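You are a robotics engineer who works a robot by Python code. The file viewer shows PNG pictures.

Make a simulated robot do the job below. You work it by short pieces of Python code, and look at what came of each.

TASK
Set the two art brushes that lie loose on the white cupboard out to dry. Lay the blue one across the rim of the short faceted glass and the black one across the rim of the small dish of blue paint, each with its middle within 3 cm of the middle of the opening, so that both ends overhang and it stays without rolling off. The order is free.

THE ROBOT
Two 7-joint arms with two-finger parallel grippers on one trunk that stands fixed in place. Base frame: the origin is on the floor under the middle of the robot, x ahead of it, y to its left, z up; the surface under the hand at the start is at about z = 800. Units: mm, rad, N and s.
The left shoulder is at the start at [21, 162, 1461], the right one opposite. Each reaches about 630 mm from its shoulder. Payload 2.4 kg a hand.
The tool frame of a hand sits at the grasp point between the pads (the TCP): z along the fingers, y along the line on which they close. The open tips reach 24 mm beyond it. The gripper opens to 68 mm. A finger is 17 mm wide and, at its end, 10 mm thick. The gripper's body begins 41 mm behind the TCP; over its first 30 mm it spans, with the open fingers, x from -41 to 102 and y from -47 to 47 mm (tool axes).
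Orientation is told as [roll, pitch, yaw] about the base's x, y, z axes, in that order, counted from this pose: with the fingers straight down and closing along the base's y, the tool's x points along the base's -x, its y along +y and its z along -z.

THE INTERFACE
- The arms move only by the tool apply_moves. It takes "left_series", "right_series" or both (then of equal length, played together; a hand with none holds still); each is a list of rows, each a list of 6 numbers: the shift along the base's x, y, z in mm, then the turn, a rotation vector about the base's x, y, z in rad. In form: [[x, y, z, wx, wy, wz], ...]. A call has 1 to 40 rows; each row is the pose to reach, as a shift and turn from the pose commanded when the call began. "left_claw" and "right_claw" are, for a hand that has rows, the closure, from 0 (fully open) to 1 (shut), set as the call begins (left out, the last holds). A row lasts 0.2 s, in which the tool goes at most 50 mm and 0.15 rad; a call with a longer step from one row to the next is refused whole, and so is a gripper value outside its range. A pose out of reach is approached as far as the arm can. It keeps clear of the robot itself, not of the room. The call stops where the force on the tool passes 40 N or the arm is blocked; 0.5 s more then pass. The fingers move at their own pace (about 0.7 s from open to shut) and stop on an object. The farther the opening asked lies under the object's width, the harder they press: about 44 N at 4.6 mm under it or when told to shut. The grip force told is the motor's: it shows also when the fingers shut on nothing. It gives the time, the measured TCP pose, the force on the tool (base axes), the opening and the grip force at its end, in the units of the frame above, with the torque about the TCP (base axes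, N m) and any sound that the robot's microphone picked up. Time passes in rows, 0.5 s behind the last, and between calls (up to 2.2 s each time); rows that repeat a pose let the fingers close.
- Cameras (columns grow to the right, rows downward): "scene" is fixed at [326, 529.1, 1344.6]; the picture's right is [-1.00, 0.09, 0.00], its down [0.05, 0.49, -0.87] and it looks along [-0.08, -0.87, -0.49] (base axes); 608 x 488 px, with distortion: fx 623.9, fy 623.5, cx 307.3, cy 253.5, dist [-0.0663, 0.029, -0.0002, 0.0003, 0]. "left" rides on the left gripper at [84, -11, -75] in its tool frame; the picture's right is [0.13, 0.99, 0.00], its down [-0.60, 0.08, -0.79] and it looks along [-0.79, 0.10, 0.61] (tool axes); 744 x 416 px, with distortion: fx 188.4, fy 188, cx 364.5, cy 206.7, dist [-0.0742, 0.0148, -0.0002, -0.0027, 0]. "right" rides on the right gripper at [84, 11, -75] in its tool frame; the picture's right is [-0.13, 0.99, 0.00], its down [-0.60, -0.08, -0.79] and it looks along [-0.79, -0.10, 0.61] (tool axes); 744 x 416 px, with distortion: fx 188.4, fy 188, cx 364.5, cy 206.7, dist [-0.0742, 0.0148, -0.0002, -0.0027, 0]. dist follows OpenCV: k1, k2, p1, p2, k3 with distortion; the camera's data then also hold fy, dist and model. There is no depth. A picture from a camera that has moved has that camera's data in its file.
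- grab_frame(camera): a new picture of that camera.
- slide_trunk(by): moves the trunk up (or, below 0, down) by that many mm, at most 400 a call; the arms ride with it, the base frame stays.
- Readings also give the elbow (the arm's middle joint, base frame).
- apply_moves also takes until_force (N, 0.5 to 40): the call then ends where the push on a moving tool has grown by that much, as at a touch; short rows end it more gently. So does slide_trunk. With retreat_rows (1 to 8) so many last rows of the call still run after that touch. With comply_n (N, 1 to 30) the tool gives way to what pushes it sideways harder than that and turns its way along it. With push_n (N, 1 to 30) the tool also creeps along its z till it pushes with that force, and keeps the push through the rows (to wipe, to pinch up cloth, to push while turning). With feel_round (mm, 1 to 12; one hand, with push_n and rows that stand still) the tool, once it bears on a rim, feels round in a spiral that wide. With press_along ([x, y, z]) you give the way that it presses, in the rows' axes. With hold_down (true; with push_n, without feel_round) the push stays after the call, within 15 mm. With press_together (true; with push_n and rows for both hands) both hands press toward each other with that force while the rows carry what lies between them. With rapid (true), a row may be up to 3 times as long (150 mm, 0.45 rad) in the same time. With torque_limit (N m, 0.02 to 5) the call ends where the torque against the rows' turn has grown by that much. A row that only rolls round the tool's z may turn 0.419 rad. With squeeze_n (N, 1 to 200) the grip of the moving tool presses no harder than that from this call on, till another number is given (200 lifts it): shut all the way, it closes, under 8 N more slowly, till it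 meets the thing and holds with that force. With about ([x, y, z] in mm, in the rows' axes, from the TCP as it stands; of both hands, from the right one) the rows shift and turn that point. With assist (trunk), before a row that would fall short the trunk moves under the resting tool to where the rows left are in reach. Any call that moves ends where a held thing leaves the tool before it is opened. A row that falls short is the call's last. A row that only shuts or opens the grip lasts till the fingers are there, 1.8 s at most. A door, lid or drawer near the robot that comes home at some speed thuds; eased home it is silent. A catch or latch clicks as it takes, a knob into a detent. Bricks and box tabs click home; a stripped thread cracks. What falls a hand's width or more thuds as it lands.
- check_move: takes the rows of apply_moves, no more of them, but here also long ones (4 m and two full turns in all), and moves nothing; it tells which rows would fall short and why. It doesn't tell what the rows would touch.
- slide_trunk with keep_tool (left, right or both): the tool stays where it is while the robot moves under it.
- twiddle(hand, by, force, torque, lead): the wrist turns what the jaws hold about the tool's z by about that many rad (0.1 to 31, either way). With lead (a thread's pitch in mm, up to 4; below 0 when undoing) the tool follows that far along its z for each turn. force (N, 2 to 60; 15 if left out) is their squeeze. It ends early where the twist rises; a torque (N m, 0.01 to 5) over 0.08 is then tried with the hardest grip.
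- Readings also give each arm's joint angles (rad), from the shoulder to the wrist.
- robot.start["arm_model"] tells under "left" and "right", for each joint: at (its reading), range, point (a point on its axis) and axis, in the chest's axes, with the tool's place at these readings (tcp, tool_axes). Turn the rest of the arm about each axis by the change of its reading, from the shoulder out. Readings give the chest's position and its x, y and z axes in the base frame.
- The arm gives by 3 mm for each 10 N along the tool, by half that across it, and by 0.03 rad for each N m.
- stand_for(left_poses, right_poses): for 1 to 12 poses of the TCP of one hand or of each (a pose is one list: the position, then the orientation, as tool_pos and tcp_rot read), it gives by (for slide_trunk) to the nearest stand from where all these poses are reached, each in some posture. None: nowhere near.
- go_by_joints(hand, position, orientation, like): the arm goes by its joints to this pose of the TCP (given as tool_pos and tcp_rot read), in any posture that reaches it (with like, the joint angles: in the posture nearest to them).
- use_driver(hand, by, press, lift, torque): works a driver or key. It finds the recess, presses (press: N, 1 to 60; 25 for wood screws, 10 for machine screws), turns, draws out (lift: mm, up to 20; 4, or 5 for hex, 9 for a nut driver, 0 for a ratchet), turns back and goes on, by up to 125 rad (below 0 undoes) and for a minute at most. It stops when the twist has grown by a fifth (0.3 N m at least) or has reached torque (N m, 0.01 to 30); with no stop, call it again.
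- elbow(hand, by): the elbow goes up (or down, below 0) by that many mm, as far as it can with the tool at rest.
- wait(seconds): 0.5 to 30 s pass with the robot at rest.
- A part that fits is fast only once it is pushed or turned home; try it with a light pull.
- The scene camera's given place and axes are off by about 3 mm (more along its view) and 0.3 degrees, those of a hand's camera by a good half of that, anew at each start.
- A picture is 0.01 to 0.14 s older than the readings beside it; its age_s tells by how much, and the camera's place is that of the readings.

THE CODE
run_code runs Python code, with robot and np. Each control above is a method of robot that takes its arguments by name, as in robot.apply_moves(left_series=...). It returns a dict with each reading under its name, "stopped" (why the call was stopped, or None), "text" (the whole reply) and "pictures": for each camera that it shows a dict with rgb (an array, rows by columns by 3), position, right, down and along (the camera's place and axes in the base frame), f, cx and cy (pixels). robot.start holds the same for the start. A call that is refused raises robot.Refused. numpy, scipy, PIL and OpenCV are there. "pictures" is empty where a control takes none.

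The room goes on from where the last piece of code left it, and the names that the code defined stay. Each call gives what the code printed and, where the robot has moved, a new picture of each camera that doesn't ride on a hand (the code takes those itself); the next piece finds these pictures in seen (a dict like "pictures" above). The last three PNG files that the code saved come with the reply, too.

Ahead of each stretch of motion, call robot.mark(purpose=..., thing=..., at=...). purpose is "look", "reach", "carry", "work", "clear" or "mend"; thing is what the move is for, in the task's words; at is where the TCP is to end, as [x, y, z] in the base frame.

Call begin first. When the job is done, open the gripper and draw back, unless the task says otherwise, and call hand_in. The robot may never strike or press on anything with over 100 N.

Request:
begin()

```text
The code runs in /workdir/runs/start0.
t: 0.0
left_tool_pos: [277.0, 3.3, 1135.6]
left_tcp_rot: [0.002, 0.002, -0.001]
left_ft_force: [0.2, 0.3, 0.0]
left_torque: [0.01, 0.0, -0.02]
left_width: 67.9
left_gripper_force: 0.0
left_joint angles: [0.258, -0.072, -0.6, 1.738, 0.093, -1.986, 0.635]
left_elbow: [102.1, 130.2, 1235.4]
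right_tool_pos: [206.4, -254.0, 1083.8]
right_tcp_rot: [0.001, 0.0, 0.002]
right_ft_force: [-0.2, -0.7, -0.3]
right_torque: [0.03, -0.03, 0.02]
right_width: 68.1
right_gripper_force: 0.0
right_joint angles: [-0.237, 0.895, -0.295, 2.004, 0.724, -1.415, 0.52]
right_elbow: [9.7, -345.6, 1304.6]
trunk travel left (down, up): [-674.0, 176.0]
chest position: [5.3, -3.0, 1460.9]
chest axes: [[1.0, 0.0002, -0.0066], [-0.0002, 1.0, 0.0019], [0.0066, -0.0019, 1.0]]
at 0 s; pictures: scene
```

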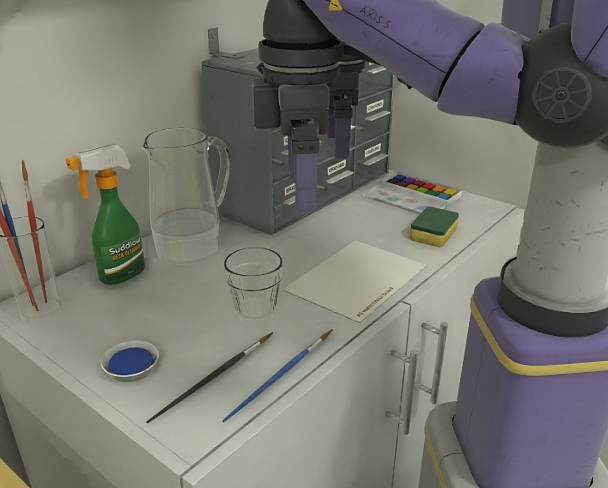

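```python
import cv2, json
from PIL import Image
print(robot.start.keys())
for k,v in robot.start.items():
    if k not in('pictures','text'): print(k, v)
P={}
for c in ['scene','left','right']:
    r=robot.grab_frame(camera=c)
    p=r['pictures'][c]
    P[c]=p
    print(c,{k:v for k,v in p.items() if k!='rgb'})
    im=Image.fromarray(p['rgb']); im=im.resize((im.width*2,im.height*2),Image.LANCZOS); im.save(c+'0.png')
```

```text
dict_keys(['stopped', 'text', 't', 'left_tool_pos', 'left_tcp_rot', 'left_ft_force', 'left_torque', 'left_width', 'left_gripper_force', 'left_joint angles', 'left_elbow', 'right_tool_pos', 'right_tcp_rot', 'right_ft_force', 'right_torque', 'right_width', 'right_gripper_force', 'right_joint angles', 'right_elbow', 'trunk travel left (down, up)', 'chest position', 'chest axes', 'pictures', 'arm_model'])
stopped None
t 0.0
left_tool_pos [277.0, 3.3, 1135.6]
left_tcp_rot [0.002, 0.002, -0.001]
left_ft_force [0.2, 0.3, 0.0]
left_torque [0.01, 0.0, -0.02]
left_width 67.9
left_gripper_force 0.0
left_joint angles [0.258, -0.072, -0.6, 1.738, 0.093, -1.986, 0.635]
left_elbow [102.1, 130.2, 1235.4]
right_tool_pos [206.4, -254.0, 1083.8]
right_tcp_rot [0.001, 0.0, 0.002]
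right_ft_force [-0.2, -0.7, -0.3]
right_torque [0.03, -0.03, 0.02]
right_width 68.1
right_gripper_force 0.0
right_joint angles [-0.237, 0.895, -0.295, 2.004, 0.724, -1.415, 0.52]
right_elbow [9.7, -345.6, 1304.6]
trunk travel left (down, up) [-674.0, 176.0]
chest position [5.3, -3.0, 1460.9]
chest axes [[1.0, 0.0002, -0.0066], [-0.0002, 1.0, 0.0019], [0.0066, -0.0019, 1.0]]
arm_model {'left': {'at': [0.25831, -0.07191, -0.5997, 1.7387, 0.09233, -1.98618, 0.636], 'range': [[-1.15192, 2.96706], [-0.40143, 2.56563], [-2.56563, 2.56563], [0.03491, 2.51327], [-2.86234, 2.86234], [-2.00713, 2.00713], [-3.00197, 3.00197]], 'point': [[16.3, 103.8, 0.1], [16.3, 165.0, 0.0], [34.8, 159.7, -69.1], [98.5, 132.6, -223.8], [160.4, 89.9, -218.6], [270.5, 8.5, -156.9], [270.9, 8.4, -211.9]], 'axis': [[0.0, -1.0, 0.0019], [0.9662, 0.0005, 0.2579], [-0.2573, 0.0737, 0.9635], [-0.5606, -0.8236, -0.0867], [-0.733, 0.5422, -0.4107], [-0.5937, -0.8047, -0.0027], [-0.0079, 0.0025, 1.0]], 'slides': [False, False, False, False, False, False, False], 'tcp': [271.8, 8.1, -322.9], 'tool_axes': [[-1.0, -0.0004, -0.0079], [-0.0004, 1.0, -0.0025], [0.0079, -0.0025, -1.0]]}, 'right': {'at': [-0.23771, 0.89588, -0.29479, 2.00381, 0.72361, -1.41616, 0.52046], 'range': [[-1.15192, 2.96706], [-0.40143, 2.56563], [-2.56563, 2.56563], [0.03491, 2.51327], [-2.86234, 2.86234], [-2.00713, 2.00713], [-3.00197, 3.00197]], 'point': [[16.3, -98.4, 0.5], [16.3, -159.5, 0.6], [5.9, -215.6, -42.9], [4.5, -341.8, -156.0], [71.3, -323.6, -185.8], [200.1, -249.8, -208.1], [200.5, -250.0, -263.1]], 'axis': [[0.0, -1.0, 0.0019], [-0.9725, 0.0004, 0.2331], [-0.1456, -0.7819, -0.6062], [0.4566, -0.5967, 0.6599], [0.8578, 0.492, -0.1486], [0.4984, -0.8669, 0.007], [0.0082, -0.0033, -1.0]], 'slides': [False, False, False, False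, False, False, False], 'tcp': [201.4, -250.3, -374.1], 'tool_axes': [[-1.0, -0.0013, -0.0082], [-0.0013, 1.0, -0.0034], [0.0082, -0.0033, -1.0]]}}
scene {'position': array([ 326. ,  529.1, 1344.6]), 'right': array([-0.9955,  0.0944,  0.    ]), 'down': array([ 0.0463,  0.4885, -0.8713]), 'along': array([-0.0822, -0.8674, -0.4907]), 'f': 623.9, 'cx': 307.3, 'cy': 253.5, 'fy': 623.5, 'dist': array([-0.0663,  0.029 , -0.0002,  0.0003,  0.    ]), 'model': 'radial', 'age_s': 0.048}
left {'position': array([ 195.1,   -7. , 1209. ]), 'right': array([-1.298e-01,  9.915e-01,  5.000e-04]), 'down': array([0.606 , 0.0789, 0.7916]), 'along': array([ 0.7849,  0.1031, -0.6111]), 'f': 188.4, 'cx': 364.5, 'cy': 206.7, 'fy': 188.0, 'dist': array([-0.0742,  0.0148, -0.0002, -0.0027,  0.    ]), 'model': 'radial', 'age_s': 0.028}
right {'position': array([ 122.1, -242.7, 1159.2]), 'right': array([ 1.275e-01,  9.918e-01, -2.000e-04]), 'down': array([ 0.6045, -0.0775,  0.7928]), 'along': array([ 0.7863, -0.1012, -0.6095]), 'f': 188.4, 'cx': 364.5, 'cy': 206.7, 'fy': 188.0, 'dist': array([-0.0742,  0.0148, -0.0002, -0.0027,  0.    ]), 'model': 'radial', 'age_s': 0.027}
at 0 s; pictures: scene0.png, left0.png, right0.png
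```

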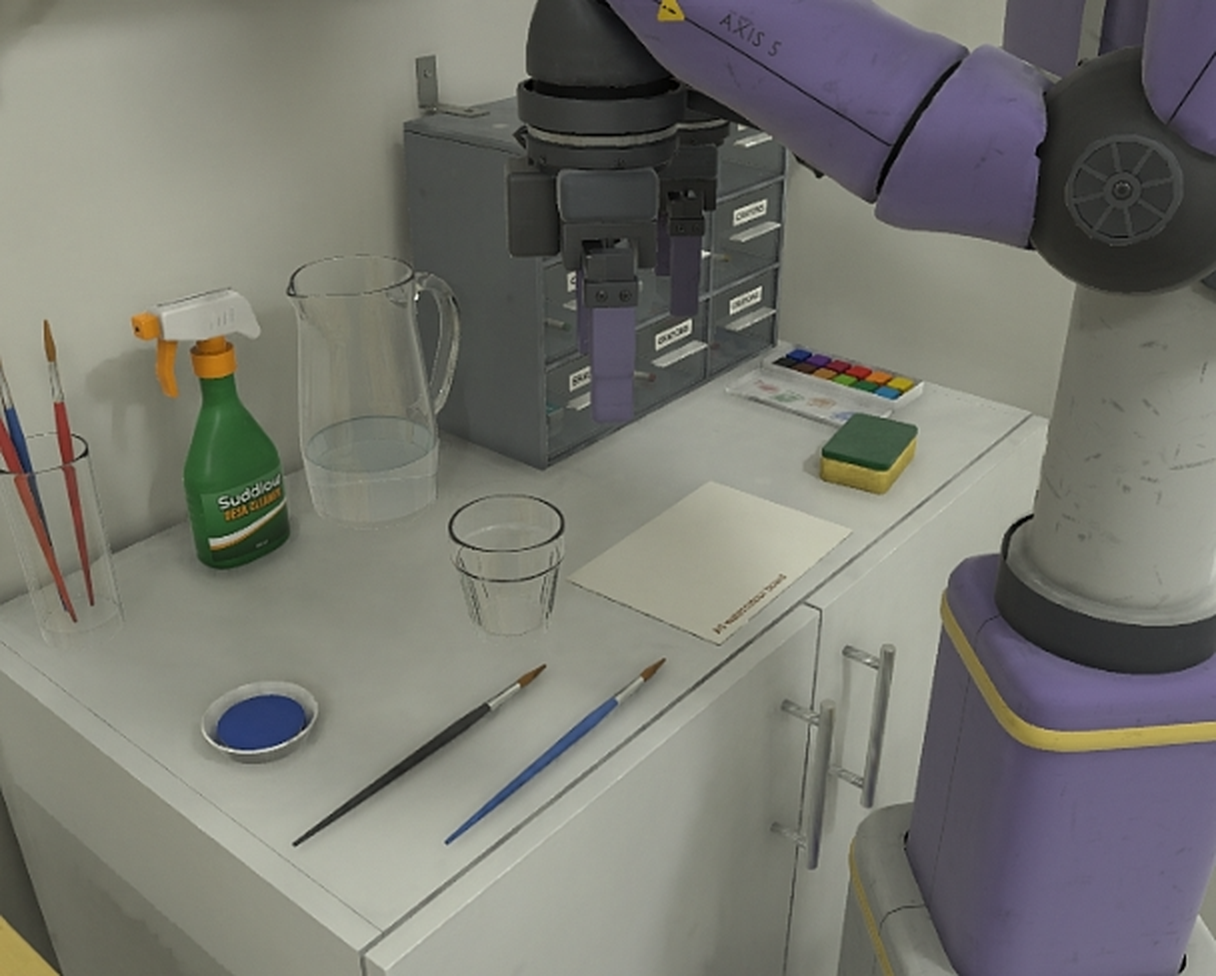

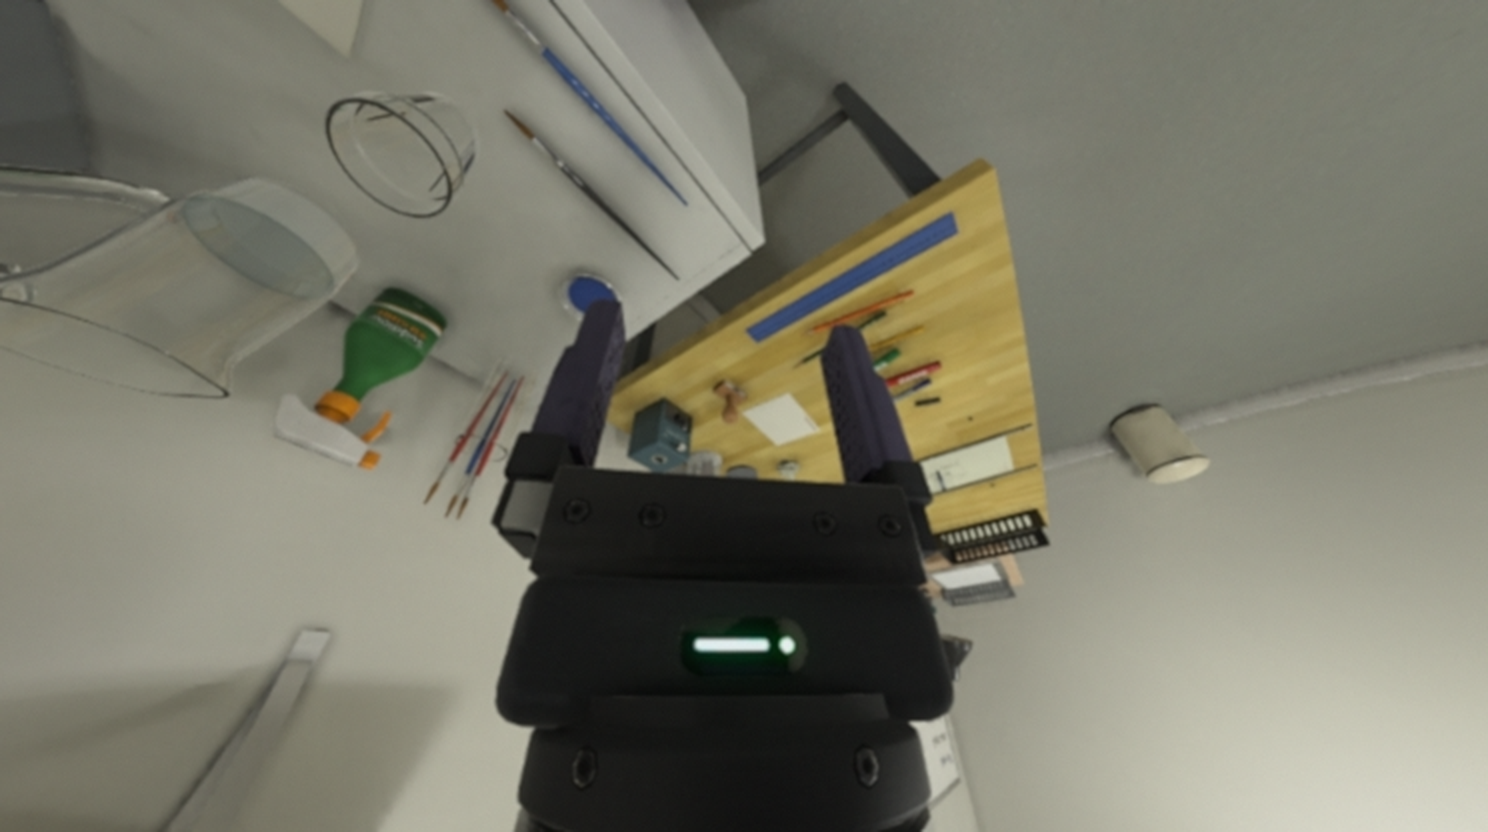

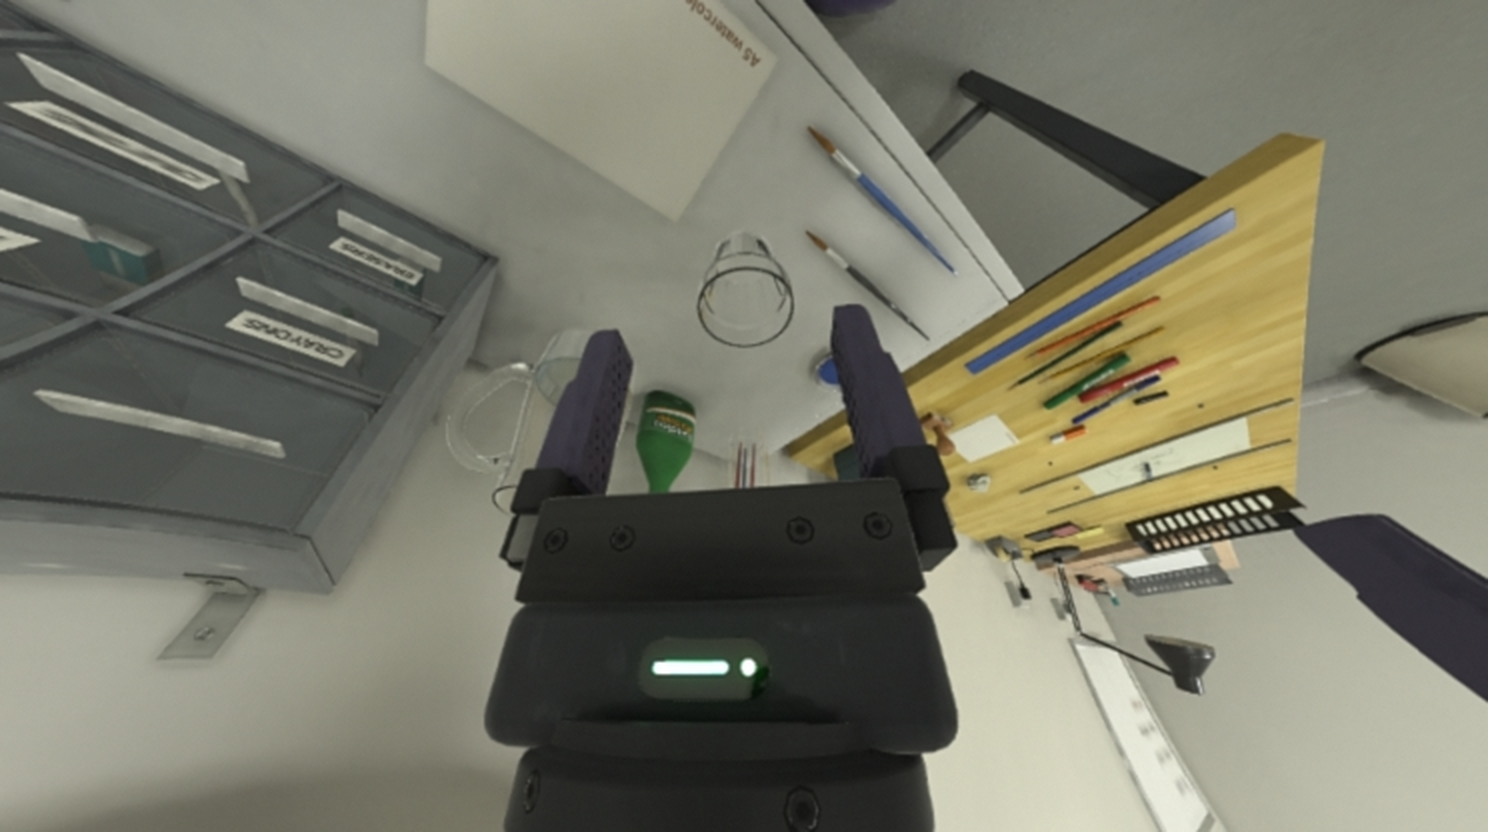

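```python
def K_(p): return np.array([[p['f'],0,p['cx']],[0,p.get('fy',p['f']),p['cy']],[0,0,1]])
def R_(p): return np.array([p['right'],p['down'],p['along']])
def ray(p,uv):
    q=cv2.undistortPointsIter(np.array([[uv]],float),K_(p),np.array(p['dist']),None,None,(3,100,1e-9))[0,0]
    d=R_(p).T@np.array([q[0],q[1],1.]); return d/np.linalg.norm(d)
def onz(p,uv,z):
    d=ray(p,uv); o=np.array(p['position']); return o+d*(z-o[2])/d[2]
def proj(p,X):
    X=np.atleast_2d(np.array(X,float)); Xc=(X-p['position'])@R_(p).T
    uv,_=cv2.projectPoints(Xc,np.zeros(3),np.zeros(3),K_(p),np.array(p['dist'])); return uv[:,0]
def tri(obs):
    A=np.zeros((3,3));b=np.zeros(3)
    for p,uv in obs:
        d=ray(p,uv);M=np.eye(3)-np.outer(d,d);A+=M;b+=M@p['position']
    X=np.linalg.solve(A,b)
    return X,[np.round(proj(p,X)[0]-uv,1) for p,uv in obs]
from PIL import ImageDraw
def crop(p,box,s,name,pts=None,grid=20):
    im=Image.fromarray(p['rgb']).crop(box); im=im.resize((im.width*s,im.height*s),Image.BICUBIC)
    d=ImageDraw.Draw(im)
    if grid:
        for x in range((box[0]//grid+1)*grid,box[2],grid):
            X=(x-box[0]+.5)*s; d.line([(X,0),(X,8)],fill=(255,0,0)); d.text((X+2,8),str(x),fill=(255,0,0))
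            for y in range((box[1]//grid+1)*grid,box[3],grid):
                Y=(y-box[1]+.5)*s; d.ellipse([X-1,Y-1,X+1,Y+1],fill=(255,0,0))
        for y in range((box[1]//grid+1)*grid,box[3],grid):
            Y=(y-box[1]+.5)*s; d.line([(0,Y),(8,Y)],fill=(255,0,0)); d.text((10,Y-5),str(y),fill=(255,0,0))
    if pts is not None:
        for u,v in pts:
            X=(u-box[0]+.5)*s;Y=(v-box[1]+.5)*s; d.ellipse([X-1.5,Y-1.5,X+1.5,Y+1.5],fill=(0,255,0))
    im.save(name)
crop(P['scene'],(80,230,360,450),5,'a.png')
crop(P['left'],(140,0,400,180),5,'b.png')
crop(P['right'],(310,0,530,210),5,'c.png')
```

```text
at 0 s; pictures: a.png, b.png, c.png
```

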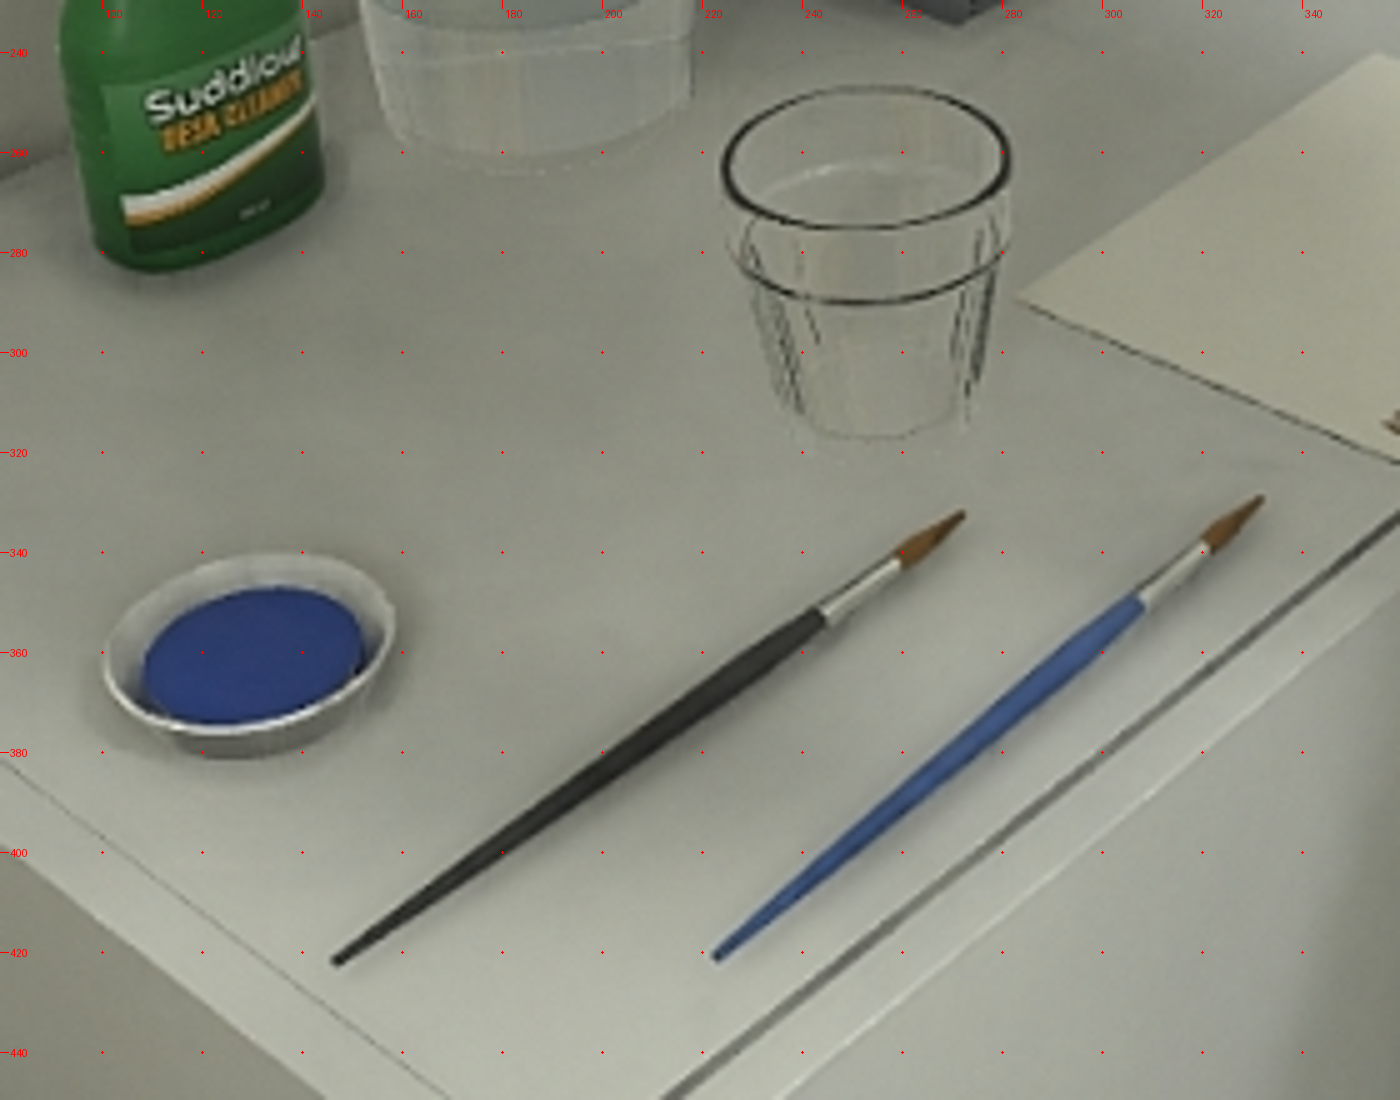

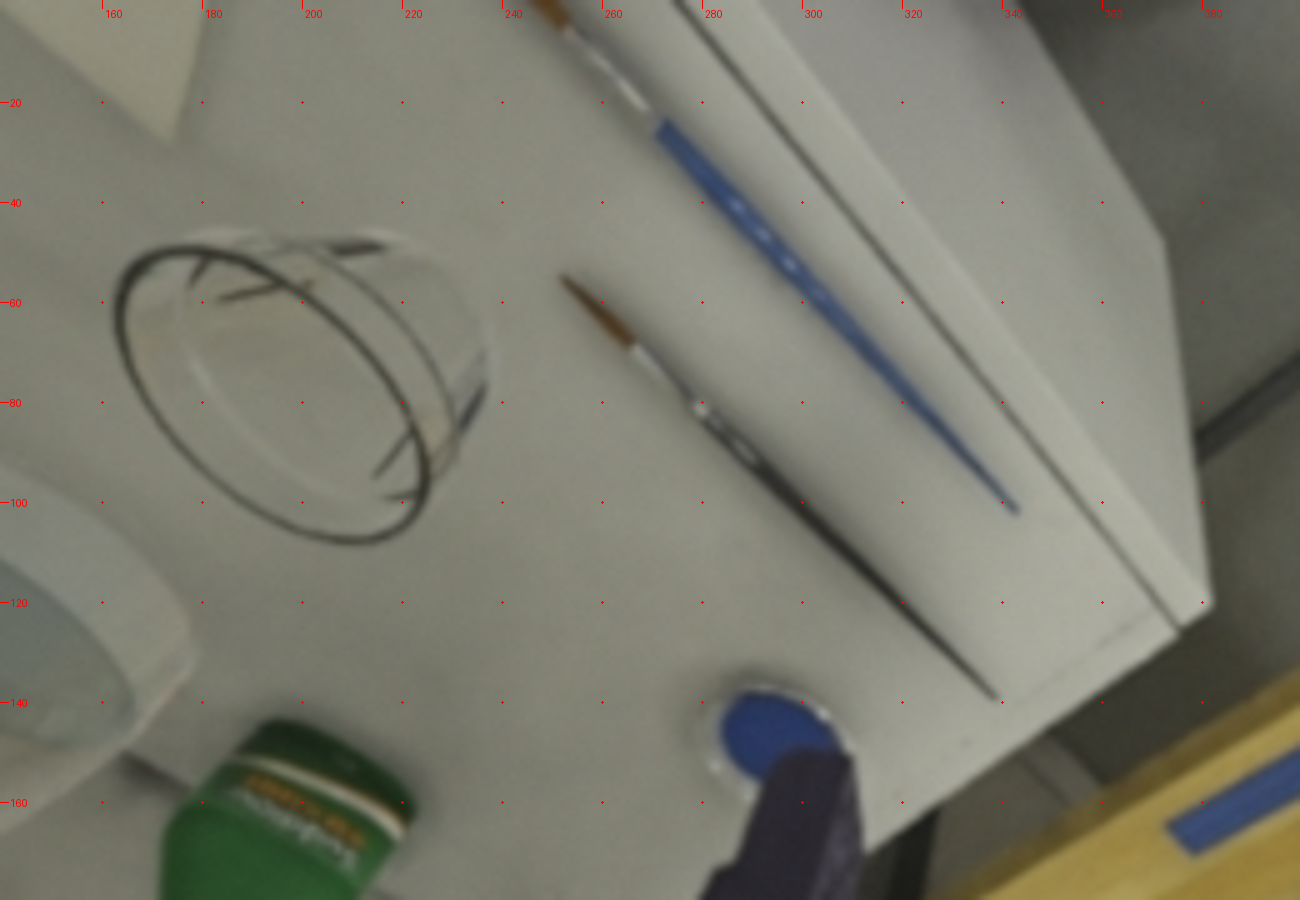

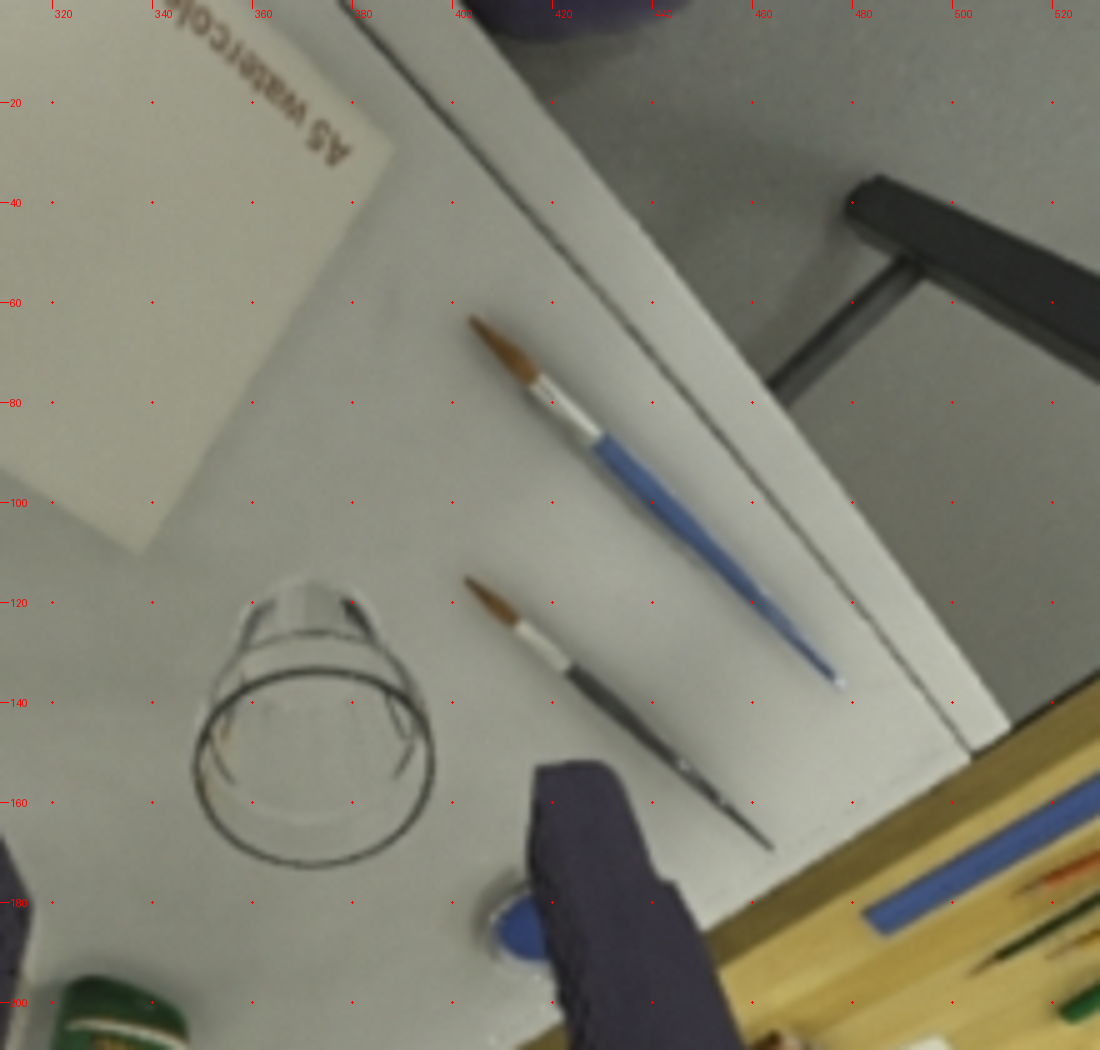

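```python
def px(box,s,X,Y): return np.array([box[0]+X/s-.5, box[1]+Y/s-.5])
S=lambda X,Y:(P['scene'],px((80,230),5,X,Y))
L=lambda X,Y:(P['left'],px((140,0),5,X,Y))
Rr=lambda X,Y:(P['right'],px((310,0),5,X,Y))
pts={
'blk_end':[S(334,963),L(997,699),Rr(773,849)],
'blk_tip':[S(965,513),L(560,275),Rr(465,578)],
'blk_f1':[S(899,562),L(632,346),Rr(516,622)],
'blk_f2':[S(822,616),Rr(568,670)],
'blu_end':[S(714,960),L(1018,513),Rr(842,686)],
'blu_tip':[S(1264,497),Rr(470,316)],
'blu_f1':[S(1207,546),L(565,26),Rr(533,380)],
'blu_f2':[S(1140,601),L(661,125),Rr(599,440)],
'paper1':[S(1015,297),L(172,146),Rr(141,556)],
'corner':[(P['scene'],np.array([181,475.])),L(1180,635),Rr(975,759)],
}
X={}
for k,o in pts.items():
    X[k],e=tri(o); print(k,X[k].round(1),e)
print(np.linalg.norm(X['blk_end']-X['blk_tip']),np.linalg.norm(X['blu_end']-X['blu_tip']))
from scipy.optimize import least_squares
def fitcirc(obs,x0):
    def res(x):
        out=[]
        th=np.linspace(0,2*np.pi,1440)
        C=np.c_[x[0]+x[3]*np.cos(th),x[1]+x[3]*np.sin(th),np.full_like(th,x[2])]
        for p,uv in obs:
            Q=onz(p,uv,x[2]); d=Q[:2]-x[:2]; d/=np.linalg.norm(d)
            t=np.array([-d[1],d[0],0]); c=np.r_[x[:2]+d*x[3],x[2]]
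            a,b=proj(p,[c,c+t]); tt=(b-a)/np.linalg.norm(b-a); e=uv-a
            out.append(e[0]*tt[1]-e[1]*tt[0])
        return np.array(out)
    r=least_squares(res,x0); return r.x,r.fun
g_obs=[S(724,168),S(1009,158),S(868,88),S(868,228),S(780,104),S(960,105),S(770,213),S(960,209),
L(119,315),L(180,250),L(300,293),L(427,470),L(350,542),L(200,467),L(390,380),
Rr(196,768),Rr(432,762),Rr(315,671),Rr(312,866)]
g,e=fitcirc(g_obs,[340,-200,880,38]); print(g,e.round(1))
```

```text
blk_end [463.2 -33.8 801.5] [array([3.3, 1.3]), array([0.3, 1.3]), array([-0.8,  0.5])]
blk_tip [ 304.  -193.1  807. ] [array([2.5, 1.4]), array([-0.3,  1.2]), array([-0.3,  1.2])]
blk_f1 [ 324.  -172.7  806.9] [array([2.2, 1.1]), array([-0.1,  1. ]), array([-0.3,  1. ])]
blk_f2 [ 347.1 -150.   808.1] [array([1.2, 0.7]), array([-0.3,  0.9])]
blu_end [372.  -28.1 800.8] [array([3.3, 1.2]), array([0.2, 1. ]), array([-0.9,  1.1])]
blu_tip [ 218.2 -193.3  807.9] [array([2.1, 0.6]), array([-0.6,  2.4])]
blu_f1 [ 237.6 -171.5  807.6] [array([1.9, 1. ]), array([-0.6,  0.6]), array([-0.1,  1.3])]
blu_f2 [ 258.4 -147.8  808. ] [array([2.3, 1. ]), array([-0.4,  1.1]), array([-0.2,  1.2])]
paper1 [ 282.7 -314.3  801.2] [array([2.1, 1.6]), array([-0.8,  1.4]), array([0.1, 1. ])]
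corner [416.7  49.1 801. ] [array([2.4, 0.6]), array([0.4, 0.6]), array([-0.9,  0.7])]
225.28653491550716 225.8387463727191
[ 327.10734006 -254.0987369   891.15702947   41.09219123] [-2.6  2.5 -1.5  1.9 -2.6  0.1  0.5  2.5  1.6 -1.7 -1.7 -1.   2.2  1.9
 -1.5 -0.8  0.7 -1.5  1.2]
at 0 s; pictures: none, as the robot has not moved
```

```python
from scipy.spatial.transform import Rotation as Rot
def adj(p,d):
    q=dict(p); Rm=Rot.from_rotvec(d[3:]).as_matrix()
    q['position']=p['position']+d[:3]
    for k in('right','down','along'):q[k]=Rm@p[k]
    return q
def circres(p,uv,x):
    Q=onz(p,uv,x[2]); d=Q[:2]-x[:2]; d/=np.linalg.norm(d)
    t=np.array([-d[1],d[0],0]); c=np.r_[x[:2]+d*x[3],x[2]]
    a,b=proj(p,[c,c+t]); tt=(b-a)/np.linalg.norm(b-a); e=uv-a
    return e[0]*tt[1]-e[1]*tt[0]
names=list(pts)
cams=['scene','left','right']
def cname(p): return [c for c in cams if P[c] is p][0]
def unpack(x):
    A={c:adj(P[c],x[6*i:6*i+6]) for i,c in enumerate(cams)}
    Xs=x[18:18+3*len(names)].reshape(-1,3); return A,Xs,x[18+3*len(names):]
sig=np.r_[[3,4,3.5],[.005]*3,[1.7]*3,[.003]*3,[1.7]*3,[.003]*3]
def res(x):
    A,Xs,g=unpack(x); out=list(x[:18]/sig)
    for k,Xk in zip(names,Xs):
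        for p,uv in pts[k]: out+=list((proj(A[cname(p)],Xk)[0]-uv)/.5)
    for p,uv in g_obs: out.append(circres(A[cname(p)],uv,g)/.5)
    return np.array(out)
x0=np.r_[np.zeros(18),np.concatenate([X[k] for k in names]),g]
r=least_squares(res,x0,x_scale=np.r_[sig,np.ones(len(x0)-18)])
A,Xs,g2=unpack(r.x); print(r.x[:18].round(4)); 
for k,v in zip(names,Xs):print(k,v.round(1))
print(g2, r.fun.round(1))
crop(P['scene'],(90,330,170,390),14,'a.png',grid=10)
crop(P['scene'],(210,235,300,330),11,'b.png',grid=10)
```

```text
[-5.9040e-01 -6.0910e-01 -3.0977e+00  3.3000e-03  1.7000e-03 -2.7000e-03
 -5.1840e-01  7.2710e-01  2.2845e+00 -2.0000e-04 -1.0000e-04  1.6000e-03
  7.0800e-01 -6.1710e-01 -1.5537e+00 -1.6000e-03  6.0000e-04 -1.5000e-03]
blk_end [463.7 -33.7 798.2]
blk_tip [ 303.7 -194.   802.7]
blk_f1 [ 323.8 -173.4  802.7]
blk_f2 [ 345.8 -150.2  803.5]
blu_end [372.4 -27.7 797.1]
blu_tip [ 217.1 -193.4  802.5]
blu_f1 [ 237.1 -172.3  802.8]
blu_f2 [ 258.  -148.4  803.4]
paper1 [ 282.1 -316.   796.8]
corner [416.7  49.9 797.6]
[ 327.18969926 -256.22342693  886.23787395   41.12683483] [-0.2 -0.2 -0.9  0.7  0.3 -0.5 -0.3  0.4  1.3 -0.1 -0.   0.5  0.4 -0.4
 -0.9 -0.5  0.2 -0.5  0.3  0.1  0.3  0.5 -0.4  0.1  0.3 -0.   0.3  0.1
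 -0.3  0.2 -0.4 -0.4  0.6 -0.4 -0.2 -0.2 -0.8 -0.5  0.4 -1.3  0.7  0.3
  0.2  0.2 -0.5  1.   0.8  0.2 -0.2  0.7 -0.6 -0.3  0.3 -0.4 -0.  -0.2
  0.1 -0.1  0.1  0.3 -0.1 -0.3 -0.2 -0.1  0.   0.1  0.  -0.3 -0.5 -0.3
  0.5 -1.   0.  -0.1 -0.2 -0.2  0.1  1.  -0.6  1.1  0.8  0.2  0.7 -0.5
  0.  -1.   0.3 -0.2 -0.2 -0.5  0.4 -0.3 -0.1]
at 0 s; pictures: a.png, b.png
```

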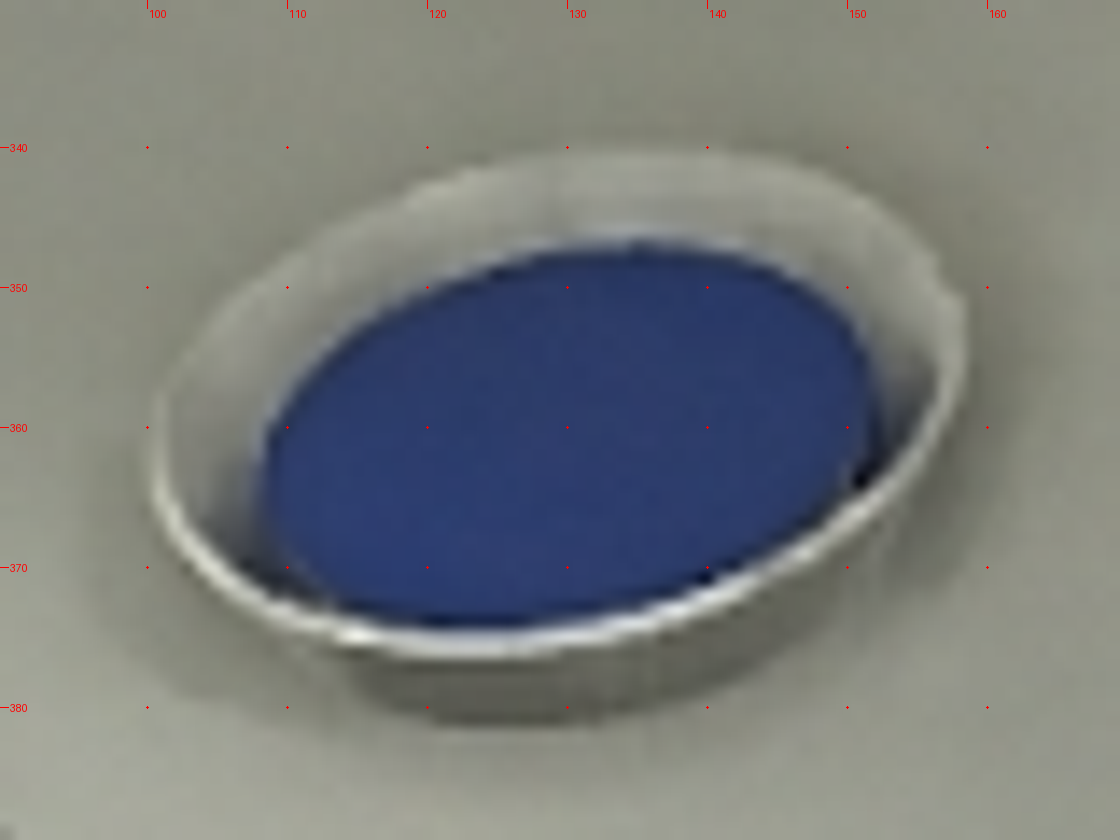

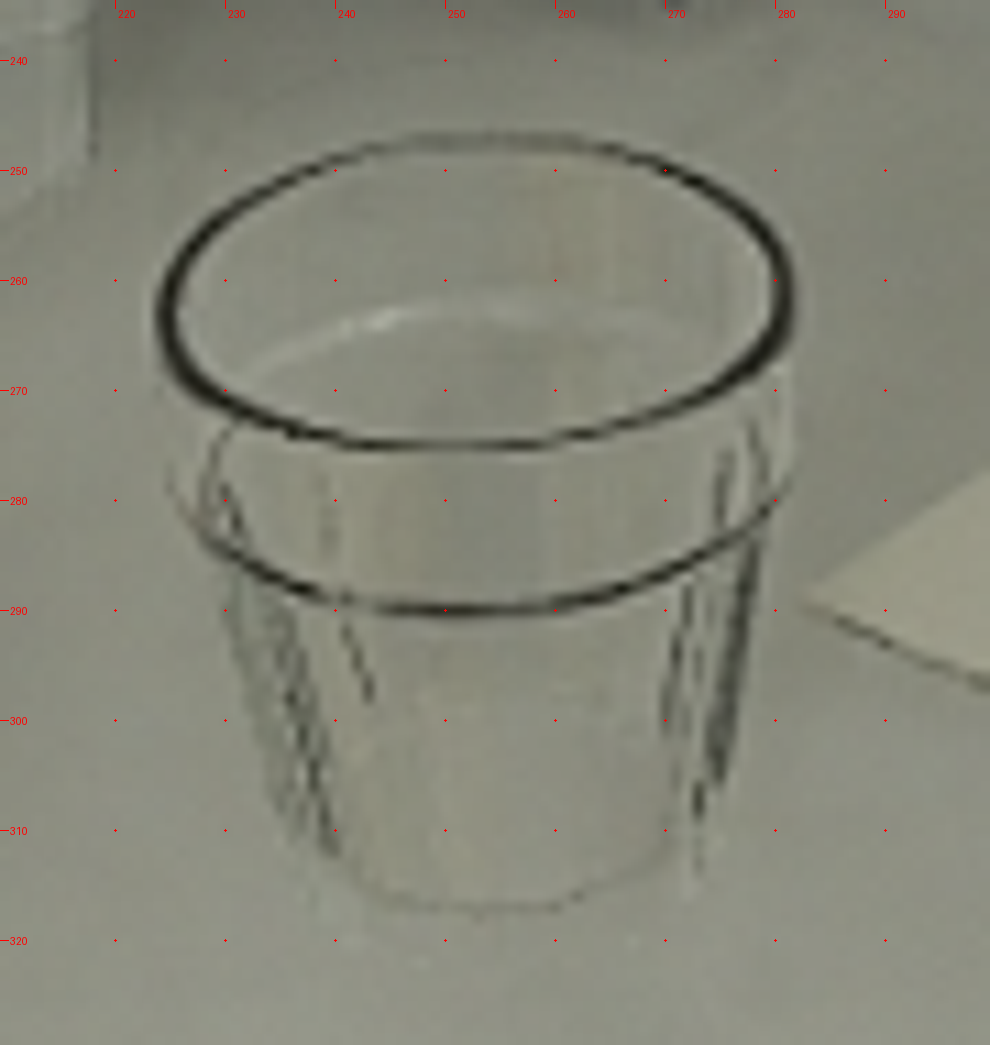

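```python
D=lambda X,Y:(A['scene'],px((90,330),14,X,Y))
rim=[D(157,460),D(185,540),D(260,603),D(360,635),D(500,644),D(680,610),D(810,548),D(905,465),D(958,345),D(920,250),D(830,180),D(650,152),D(480,177),D(330,248),D(215,340)]
paint=[D(257,490),D(290,390),D(400,304),D(520,258),D(640,242),D(770,260),D(850,325),D(878,400)]
bot=[D(360,690),D(420,717),D(520,728),D(620,712),D(720,675),D(790,620)]
for z in [808,812,816,820]:
    for nm,o in [('rim',rim),('paint',paint)]:
        rr=least_squares(lambda x:[circres(p,uv,np.array([x[0],x[1],z,x[2]])) for p,uv in o],[500,-130,35]); print(nm,z,rr.x.round(1),np.std(rr.fun).round(2))
rr=least_squares(lambda x:[circres(p,uv,np.array([x[0],x[1],797,x[2]])) for p,uv in bot],[500,-130,30]); print('bot',rr.x,np.std(rr.fun))
LA=lambda X,Y:(A['left'],px((140,0),5,X,Y))
RA=lambda X,Y:(A['right'],px((310,0),5,X,Y))
print(fitcirc(paint+[LA(721,730),LA(760,691),LA(735,765),LA(800,703),LA(835,738),RA(497,930),RA(520,900),RA(525,958)],[500,-130,810,30]))
print(fitcirc(rim+[LA(712,763),LA(765,682),LA(822,712),LA(845,745),LA(740,793),RA(490,930),RA(525,970)],[500,-130,810,38]))
sc=A['scene']
for n,uv in dict(jugfront=(186,263),jugL=(155,245),jugR=(218,240),sprayF=(112,283),sprayR=(144,265),sprayL=(98,276),tall=(40,313),org=(272,233),orgR=(389,172),sponge=(433,235),paperA=(359,322),paperB=(426,265),edge2=(522,208)).items(): print(n,onz(sc,uv,797).round())
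print(tri([(sc,np.array([272,79.])),(A['right'],np.array([153,268.]))]))
```

```text
rim 808 [ 498.6 -147.4   37.3] 0.3
paint 808 [ 497.1 -141.2   29.1] 0.17
rim 812 [ 497.3 -142.3   37. ] 0.3
paint 812 [ 495.8 -136.1   28.8] 0.17
rim 816 [ 496.  -137.3   36.8] 0.3
paint 816 [ 494.5 -131.1   28.6] 0.17
rim 820 [ 494.7 -132.2   36.5] 0.3
paint 820 [ 493.2 -126.1   28.4] 0.17
bot [ 497.70687027 -136.56012782   25.14318551] 0.06045620845062916
(array([ 497.37198677, -142.60084826,  806.52477366,   29.32320964]), array([ 0.06203697, -0.11998954,  0.0618389 , -0.01650044, -0.14649523,
       -0.37991981,  0.3378179 ,  0.17960967,  0.2955618 , -0.60198469,
        0.04888911, -0.02592015, -0.1303026 , -0.29909778,  0.27632757,
        0.269949  ]))
(array([ 497.26665287, -142.54813182,  811.7427039 ,   36.94794319]), array([-0.61619902, -0.43823783, -0.23527298,  0.07873472,  0.19408121,
        0.19010575,  0.2215595 ,  0.20420077, -0.18286141, -0.0377678 ,
       -0.49475402, -0.19338217, -0.0354643 ,  0.57168559,  0.2844118 ,
        0.22868699, -0.81414595,  0.33040351,  0.56502984, -0.15654333,
        0.57935855,  1.19617621]))
jugfront [ 443. -413.  797.]
jugL [ 504. -484.  797.]
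jugR [ 390. -492.  797.]
sprayF [ 560. -359.  797.]
sprayR [ 515. -413.  797.]
sprayL [ 587. -383.  797.]
tall [ 656. -281.  797.]
org [ 290. -511.  797.]
orgR [   7. -788.  797.]
sponge [ -10. -475.  797.]
paperA [ 175. -214.  797.]
paperB [  32. -368.  797.]
edge2 [-226. -574.  797.]
(array([ 283.11106596, -495.08358893, 1092.26903629]), [array([-0.1, -1.9]), array([ 2.3, -2.7])])
at 0 s; pictures: none, as the robot has not moved
```

```python
def sf(**k):
    try:
        r=robot.stand_for(**k); return r if not isinstance(r,dict) else r.get('text',r)
    except Exception as e: return repr(e)
for nm,p in [('blue',[290,-116,822,0,0,.82]),('black',[378,-120,822,0,0,.785]),('glass',[327,-256,912,0,0,.8]),('dish',[497,-142,837,0,0,.785]),('dish0',[497,-142,837,0,0,0]),('dish t10',[493,-142,837,0,-.17,0]),('dish t20',[490,-142,837,0,-.35,0]),('dish t30',[487,-142,837,0,-.52,0])]:
    print(nm,'R',sf(right_poses=[p]),'| L',sf(left_poses=[p]))
crop(P['scene'],(230,0,460,230),5,'a.png',pts=proj(sc,[P['left']['position'],P['right']['position'],[277,3.3,1135.6],[277,37.3,1111.6],[277,47.3,1111.6],[277,-30.7,1111.6]]))
```

```text
blue R by: -300.0 | L by: -400.0
black R by: -400.0 | L by: -500.0
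glass R by: -200.0 | L by: None
dish R by: -500.0 | L by: None
dish0 R by: -500.0 | L by: None
dish t10 R by: -500.0 | L by: None
dish t20 R by: -500.0 | L by: None
dish t30 R by: -400.0 | L by: None
at 0 s; pictures: scene, a.png
```

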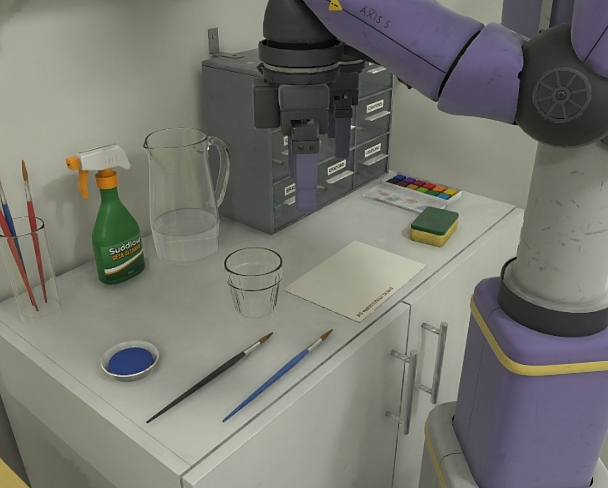

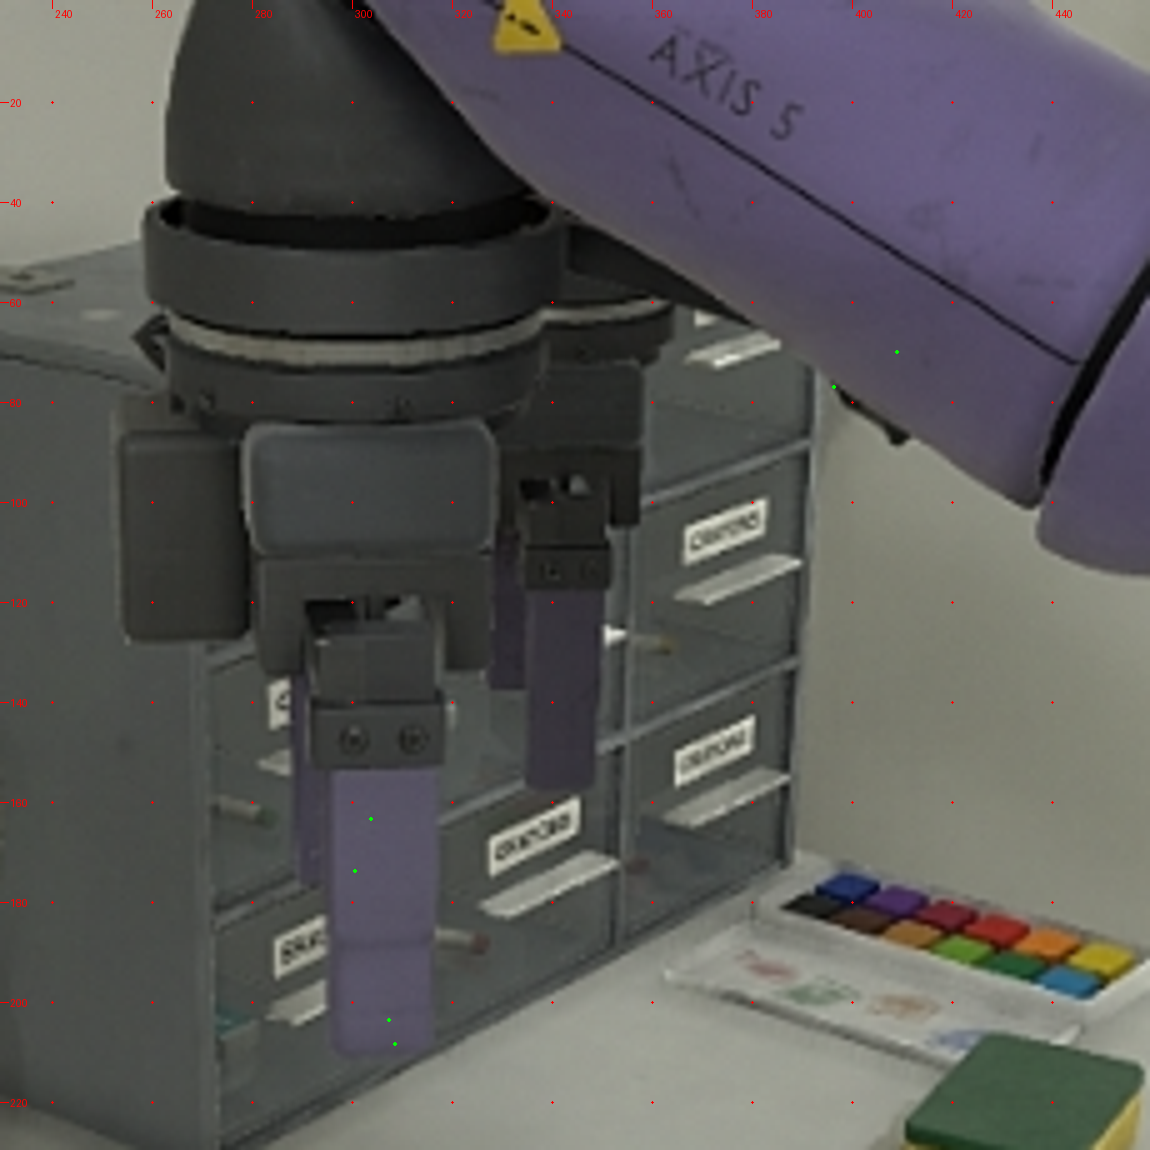

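```python
print(robot.stand_for(right_poses=[[497,-142,837,0,0,.785]]))
for x in [400,420,440,460,480,490,500,505,510,520,540,560,600]:
    print(x,[sf(right_poses=[[x,-162,z,0,0,.785]]) for z in (700,837,950,1100,1300)])
r0=np.array(robot.start['right_tool_pos'])
for tgt in ([290,-116,822],[497,-142,837]):
    r=robot.check_move(right_series=[list(np.array(tgt)-r0)+[0,0,.785]]); print(r['text'])
```

```text
{'stopped': None, 'text': 'by: -500.0', 'by': -500.0, 'pictures': {}}
400 ['by: -500.0', 'by: -400.0', 'by: -300.0', 'by: -200.0', 'by: 0.0']
420 ['by: -500.0', 'by: -400.0', 'by: -400.0', 'by: -200.0', 'by: 0.0']
440 ['by: -600.0', 'by: -500.0', 'by: -400.0', 'by: -200.0', 'by: 0.0']
460 ['by: -600.0', 'by: -500.0', 'by: -400.0', 'by: -200.0', 'by: 0.0']
480 ['by: -600.0', 'by: -500.0', 'by: -400.0', 'by: None', 'by: None']
490 ['by: -600.0', 'by: -500.0', 'by: None', 'by: None', 'by: None']
500 ['by: -600.0', 'by: -500.0', 'by: None', 'by: None', 'by: None']
505 ['by: -600.0', 'by: -500.0', 'by: None', 'by: None', 'by: None']
510 ['by: -600.0', 'by: None', 'by: None', 'by: None', 'by: None']
520 ['by: -600.0', 'by: None', 'by: None', 'by: None', 'by: None']
540 ['by: None', 'by: None', 'by: None', 'by: None', 'by: None']
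560 ['by: None', 'by: None', 'by: None', 'by: None', 'by: None']
600 ['by: None', 'by: None', 'by: None', 'by: None', 'by: None']
right hand would fall short: row 1 (row 1: the arm is stretched; short by 94.0 mm and 0.244 rad; the last pose is in reach with the trunk moved by -150.0 mm; with assist the robot looks for a place from which the rows are in reach)
right hand would fall short: row 1 (row 1: the arm is stretched; short by 207.0 mm and 0.401 rad; the last pose is in reach with the trunk moved by -350.0 mm; with assist the robot looks for a place from which the rows are in reach)
at 0 s; pictures: scene
```

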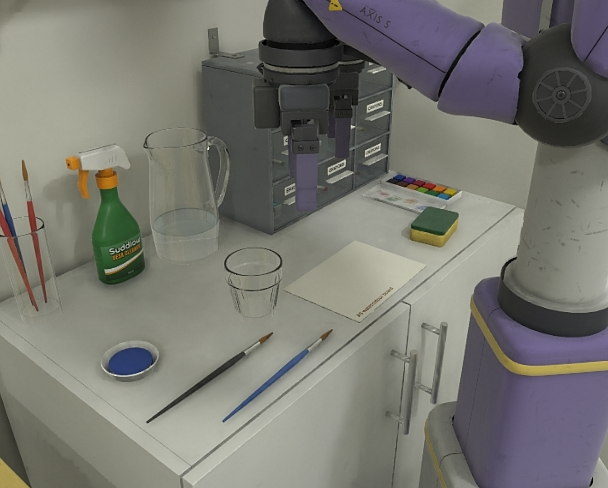

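```python
Lc,Rc=A['left'],A['right']
dk,e=tri([(Lc,np.array([498,84.])),(Rc,np.array([662,71.]))]); print('desk corner',dk.round(),e)
for uv in [(306,197),(400,142),(522,260),(510,170)]: print(onz(Lc,np.array(uv,float),dk[2]).round())
print('door corner',tri([LA(1213,604),RA(1011,728)]))
print('desk foot',onz(Lc,np.array([421,42.]),20).round())
from scipy.ndimage import map_coordinates
def profile(p,a,b,ss,chan=lambda im:im.astype(float).mean(2)):
    im=chan(p['rgb']); u=(b-a)/np.linalg.norm(b-a); out=[]
    for s in ss:
        ws=[];cs=[]
        for ds in np.linspace(-3,3,7):
            c=a+u*(s+ds); v=c-p['position']; n=np.cross(u,v); n/=np.linalg.norm(n)
            t=np.linspace(-10,10,201); uv=proj(p,c+t[:,None]*n); I=map_coordinates(im,[uv[:,1],uv[:,0]],order=3)
            gI=np.gradient(I); i=np.argmin(gI[:100]); j=100+np.argmax(gI[100:]); ws.append(t[j]-t[i]); cs.append((t[j]+t[i])/2)
        out.append((s,round(np.mean(ws),1),round(np.mean(cs),1)))
    return out
XB=dict(zip(names,Xs))
for a,b in zip(profile(sc,XB['blk_end'],XB['blk_tip'],range(5,165,10)),profile(sc,XB['blu_end'],XB['blu_tip'],range(5,165,10),lambda im:im[...,0].astype(float))): print(*a,'|',*b)
```

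```text
desk corner [300. 315. 746.] [array([-0.3,  0.3]), array([ 0.6, -0.5])]
[ 761. -155.  746.]
[482. 133. 746.]
[1257. 1258.  746.]
[527. 532. 746.]
door corner (array([402.82942258,  62.37335554, 794.2213238 ]), [array([-0. ,  0.1]), array([ 0. , -0.1])])
desk foot [352. 302.  20.]
5 3.1 0.1 | 5 3.2 0.6
15 3.8 0.1 | 15 3.9 0.6
25 4.3 0.0 | 25 4.5 0.6
35 5.0 0.0 | 35 5.1 0.6
45 5.6 0.1 | 45 5.6 0.6
55 6.0 0.1 | 55 6.0 0.6
65 6.2 0.0 | 65 6.3 0.6
75 6.5 0.0 | 75 6.8 0.6
85 7.0 0.0 | 85 7.2 0.6
95 7.4 0.0 | 95 7.4 0.7
105 7.6 0.1 | 105 7.7 0.6
115 7.8 0.0 | 115 8.1 0.8
125 8.3 0.0 | 125 8.5 0.7
135 8.6 0.2 | 135 8.6 0.7
145 8.3 0.1 | 145 8.7 0.8
155 7.7 0.2 | 155 7.4 0.9
at 0 s; pictures: none, as the robot has not moved
```

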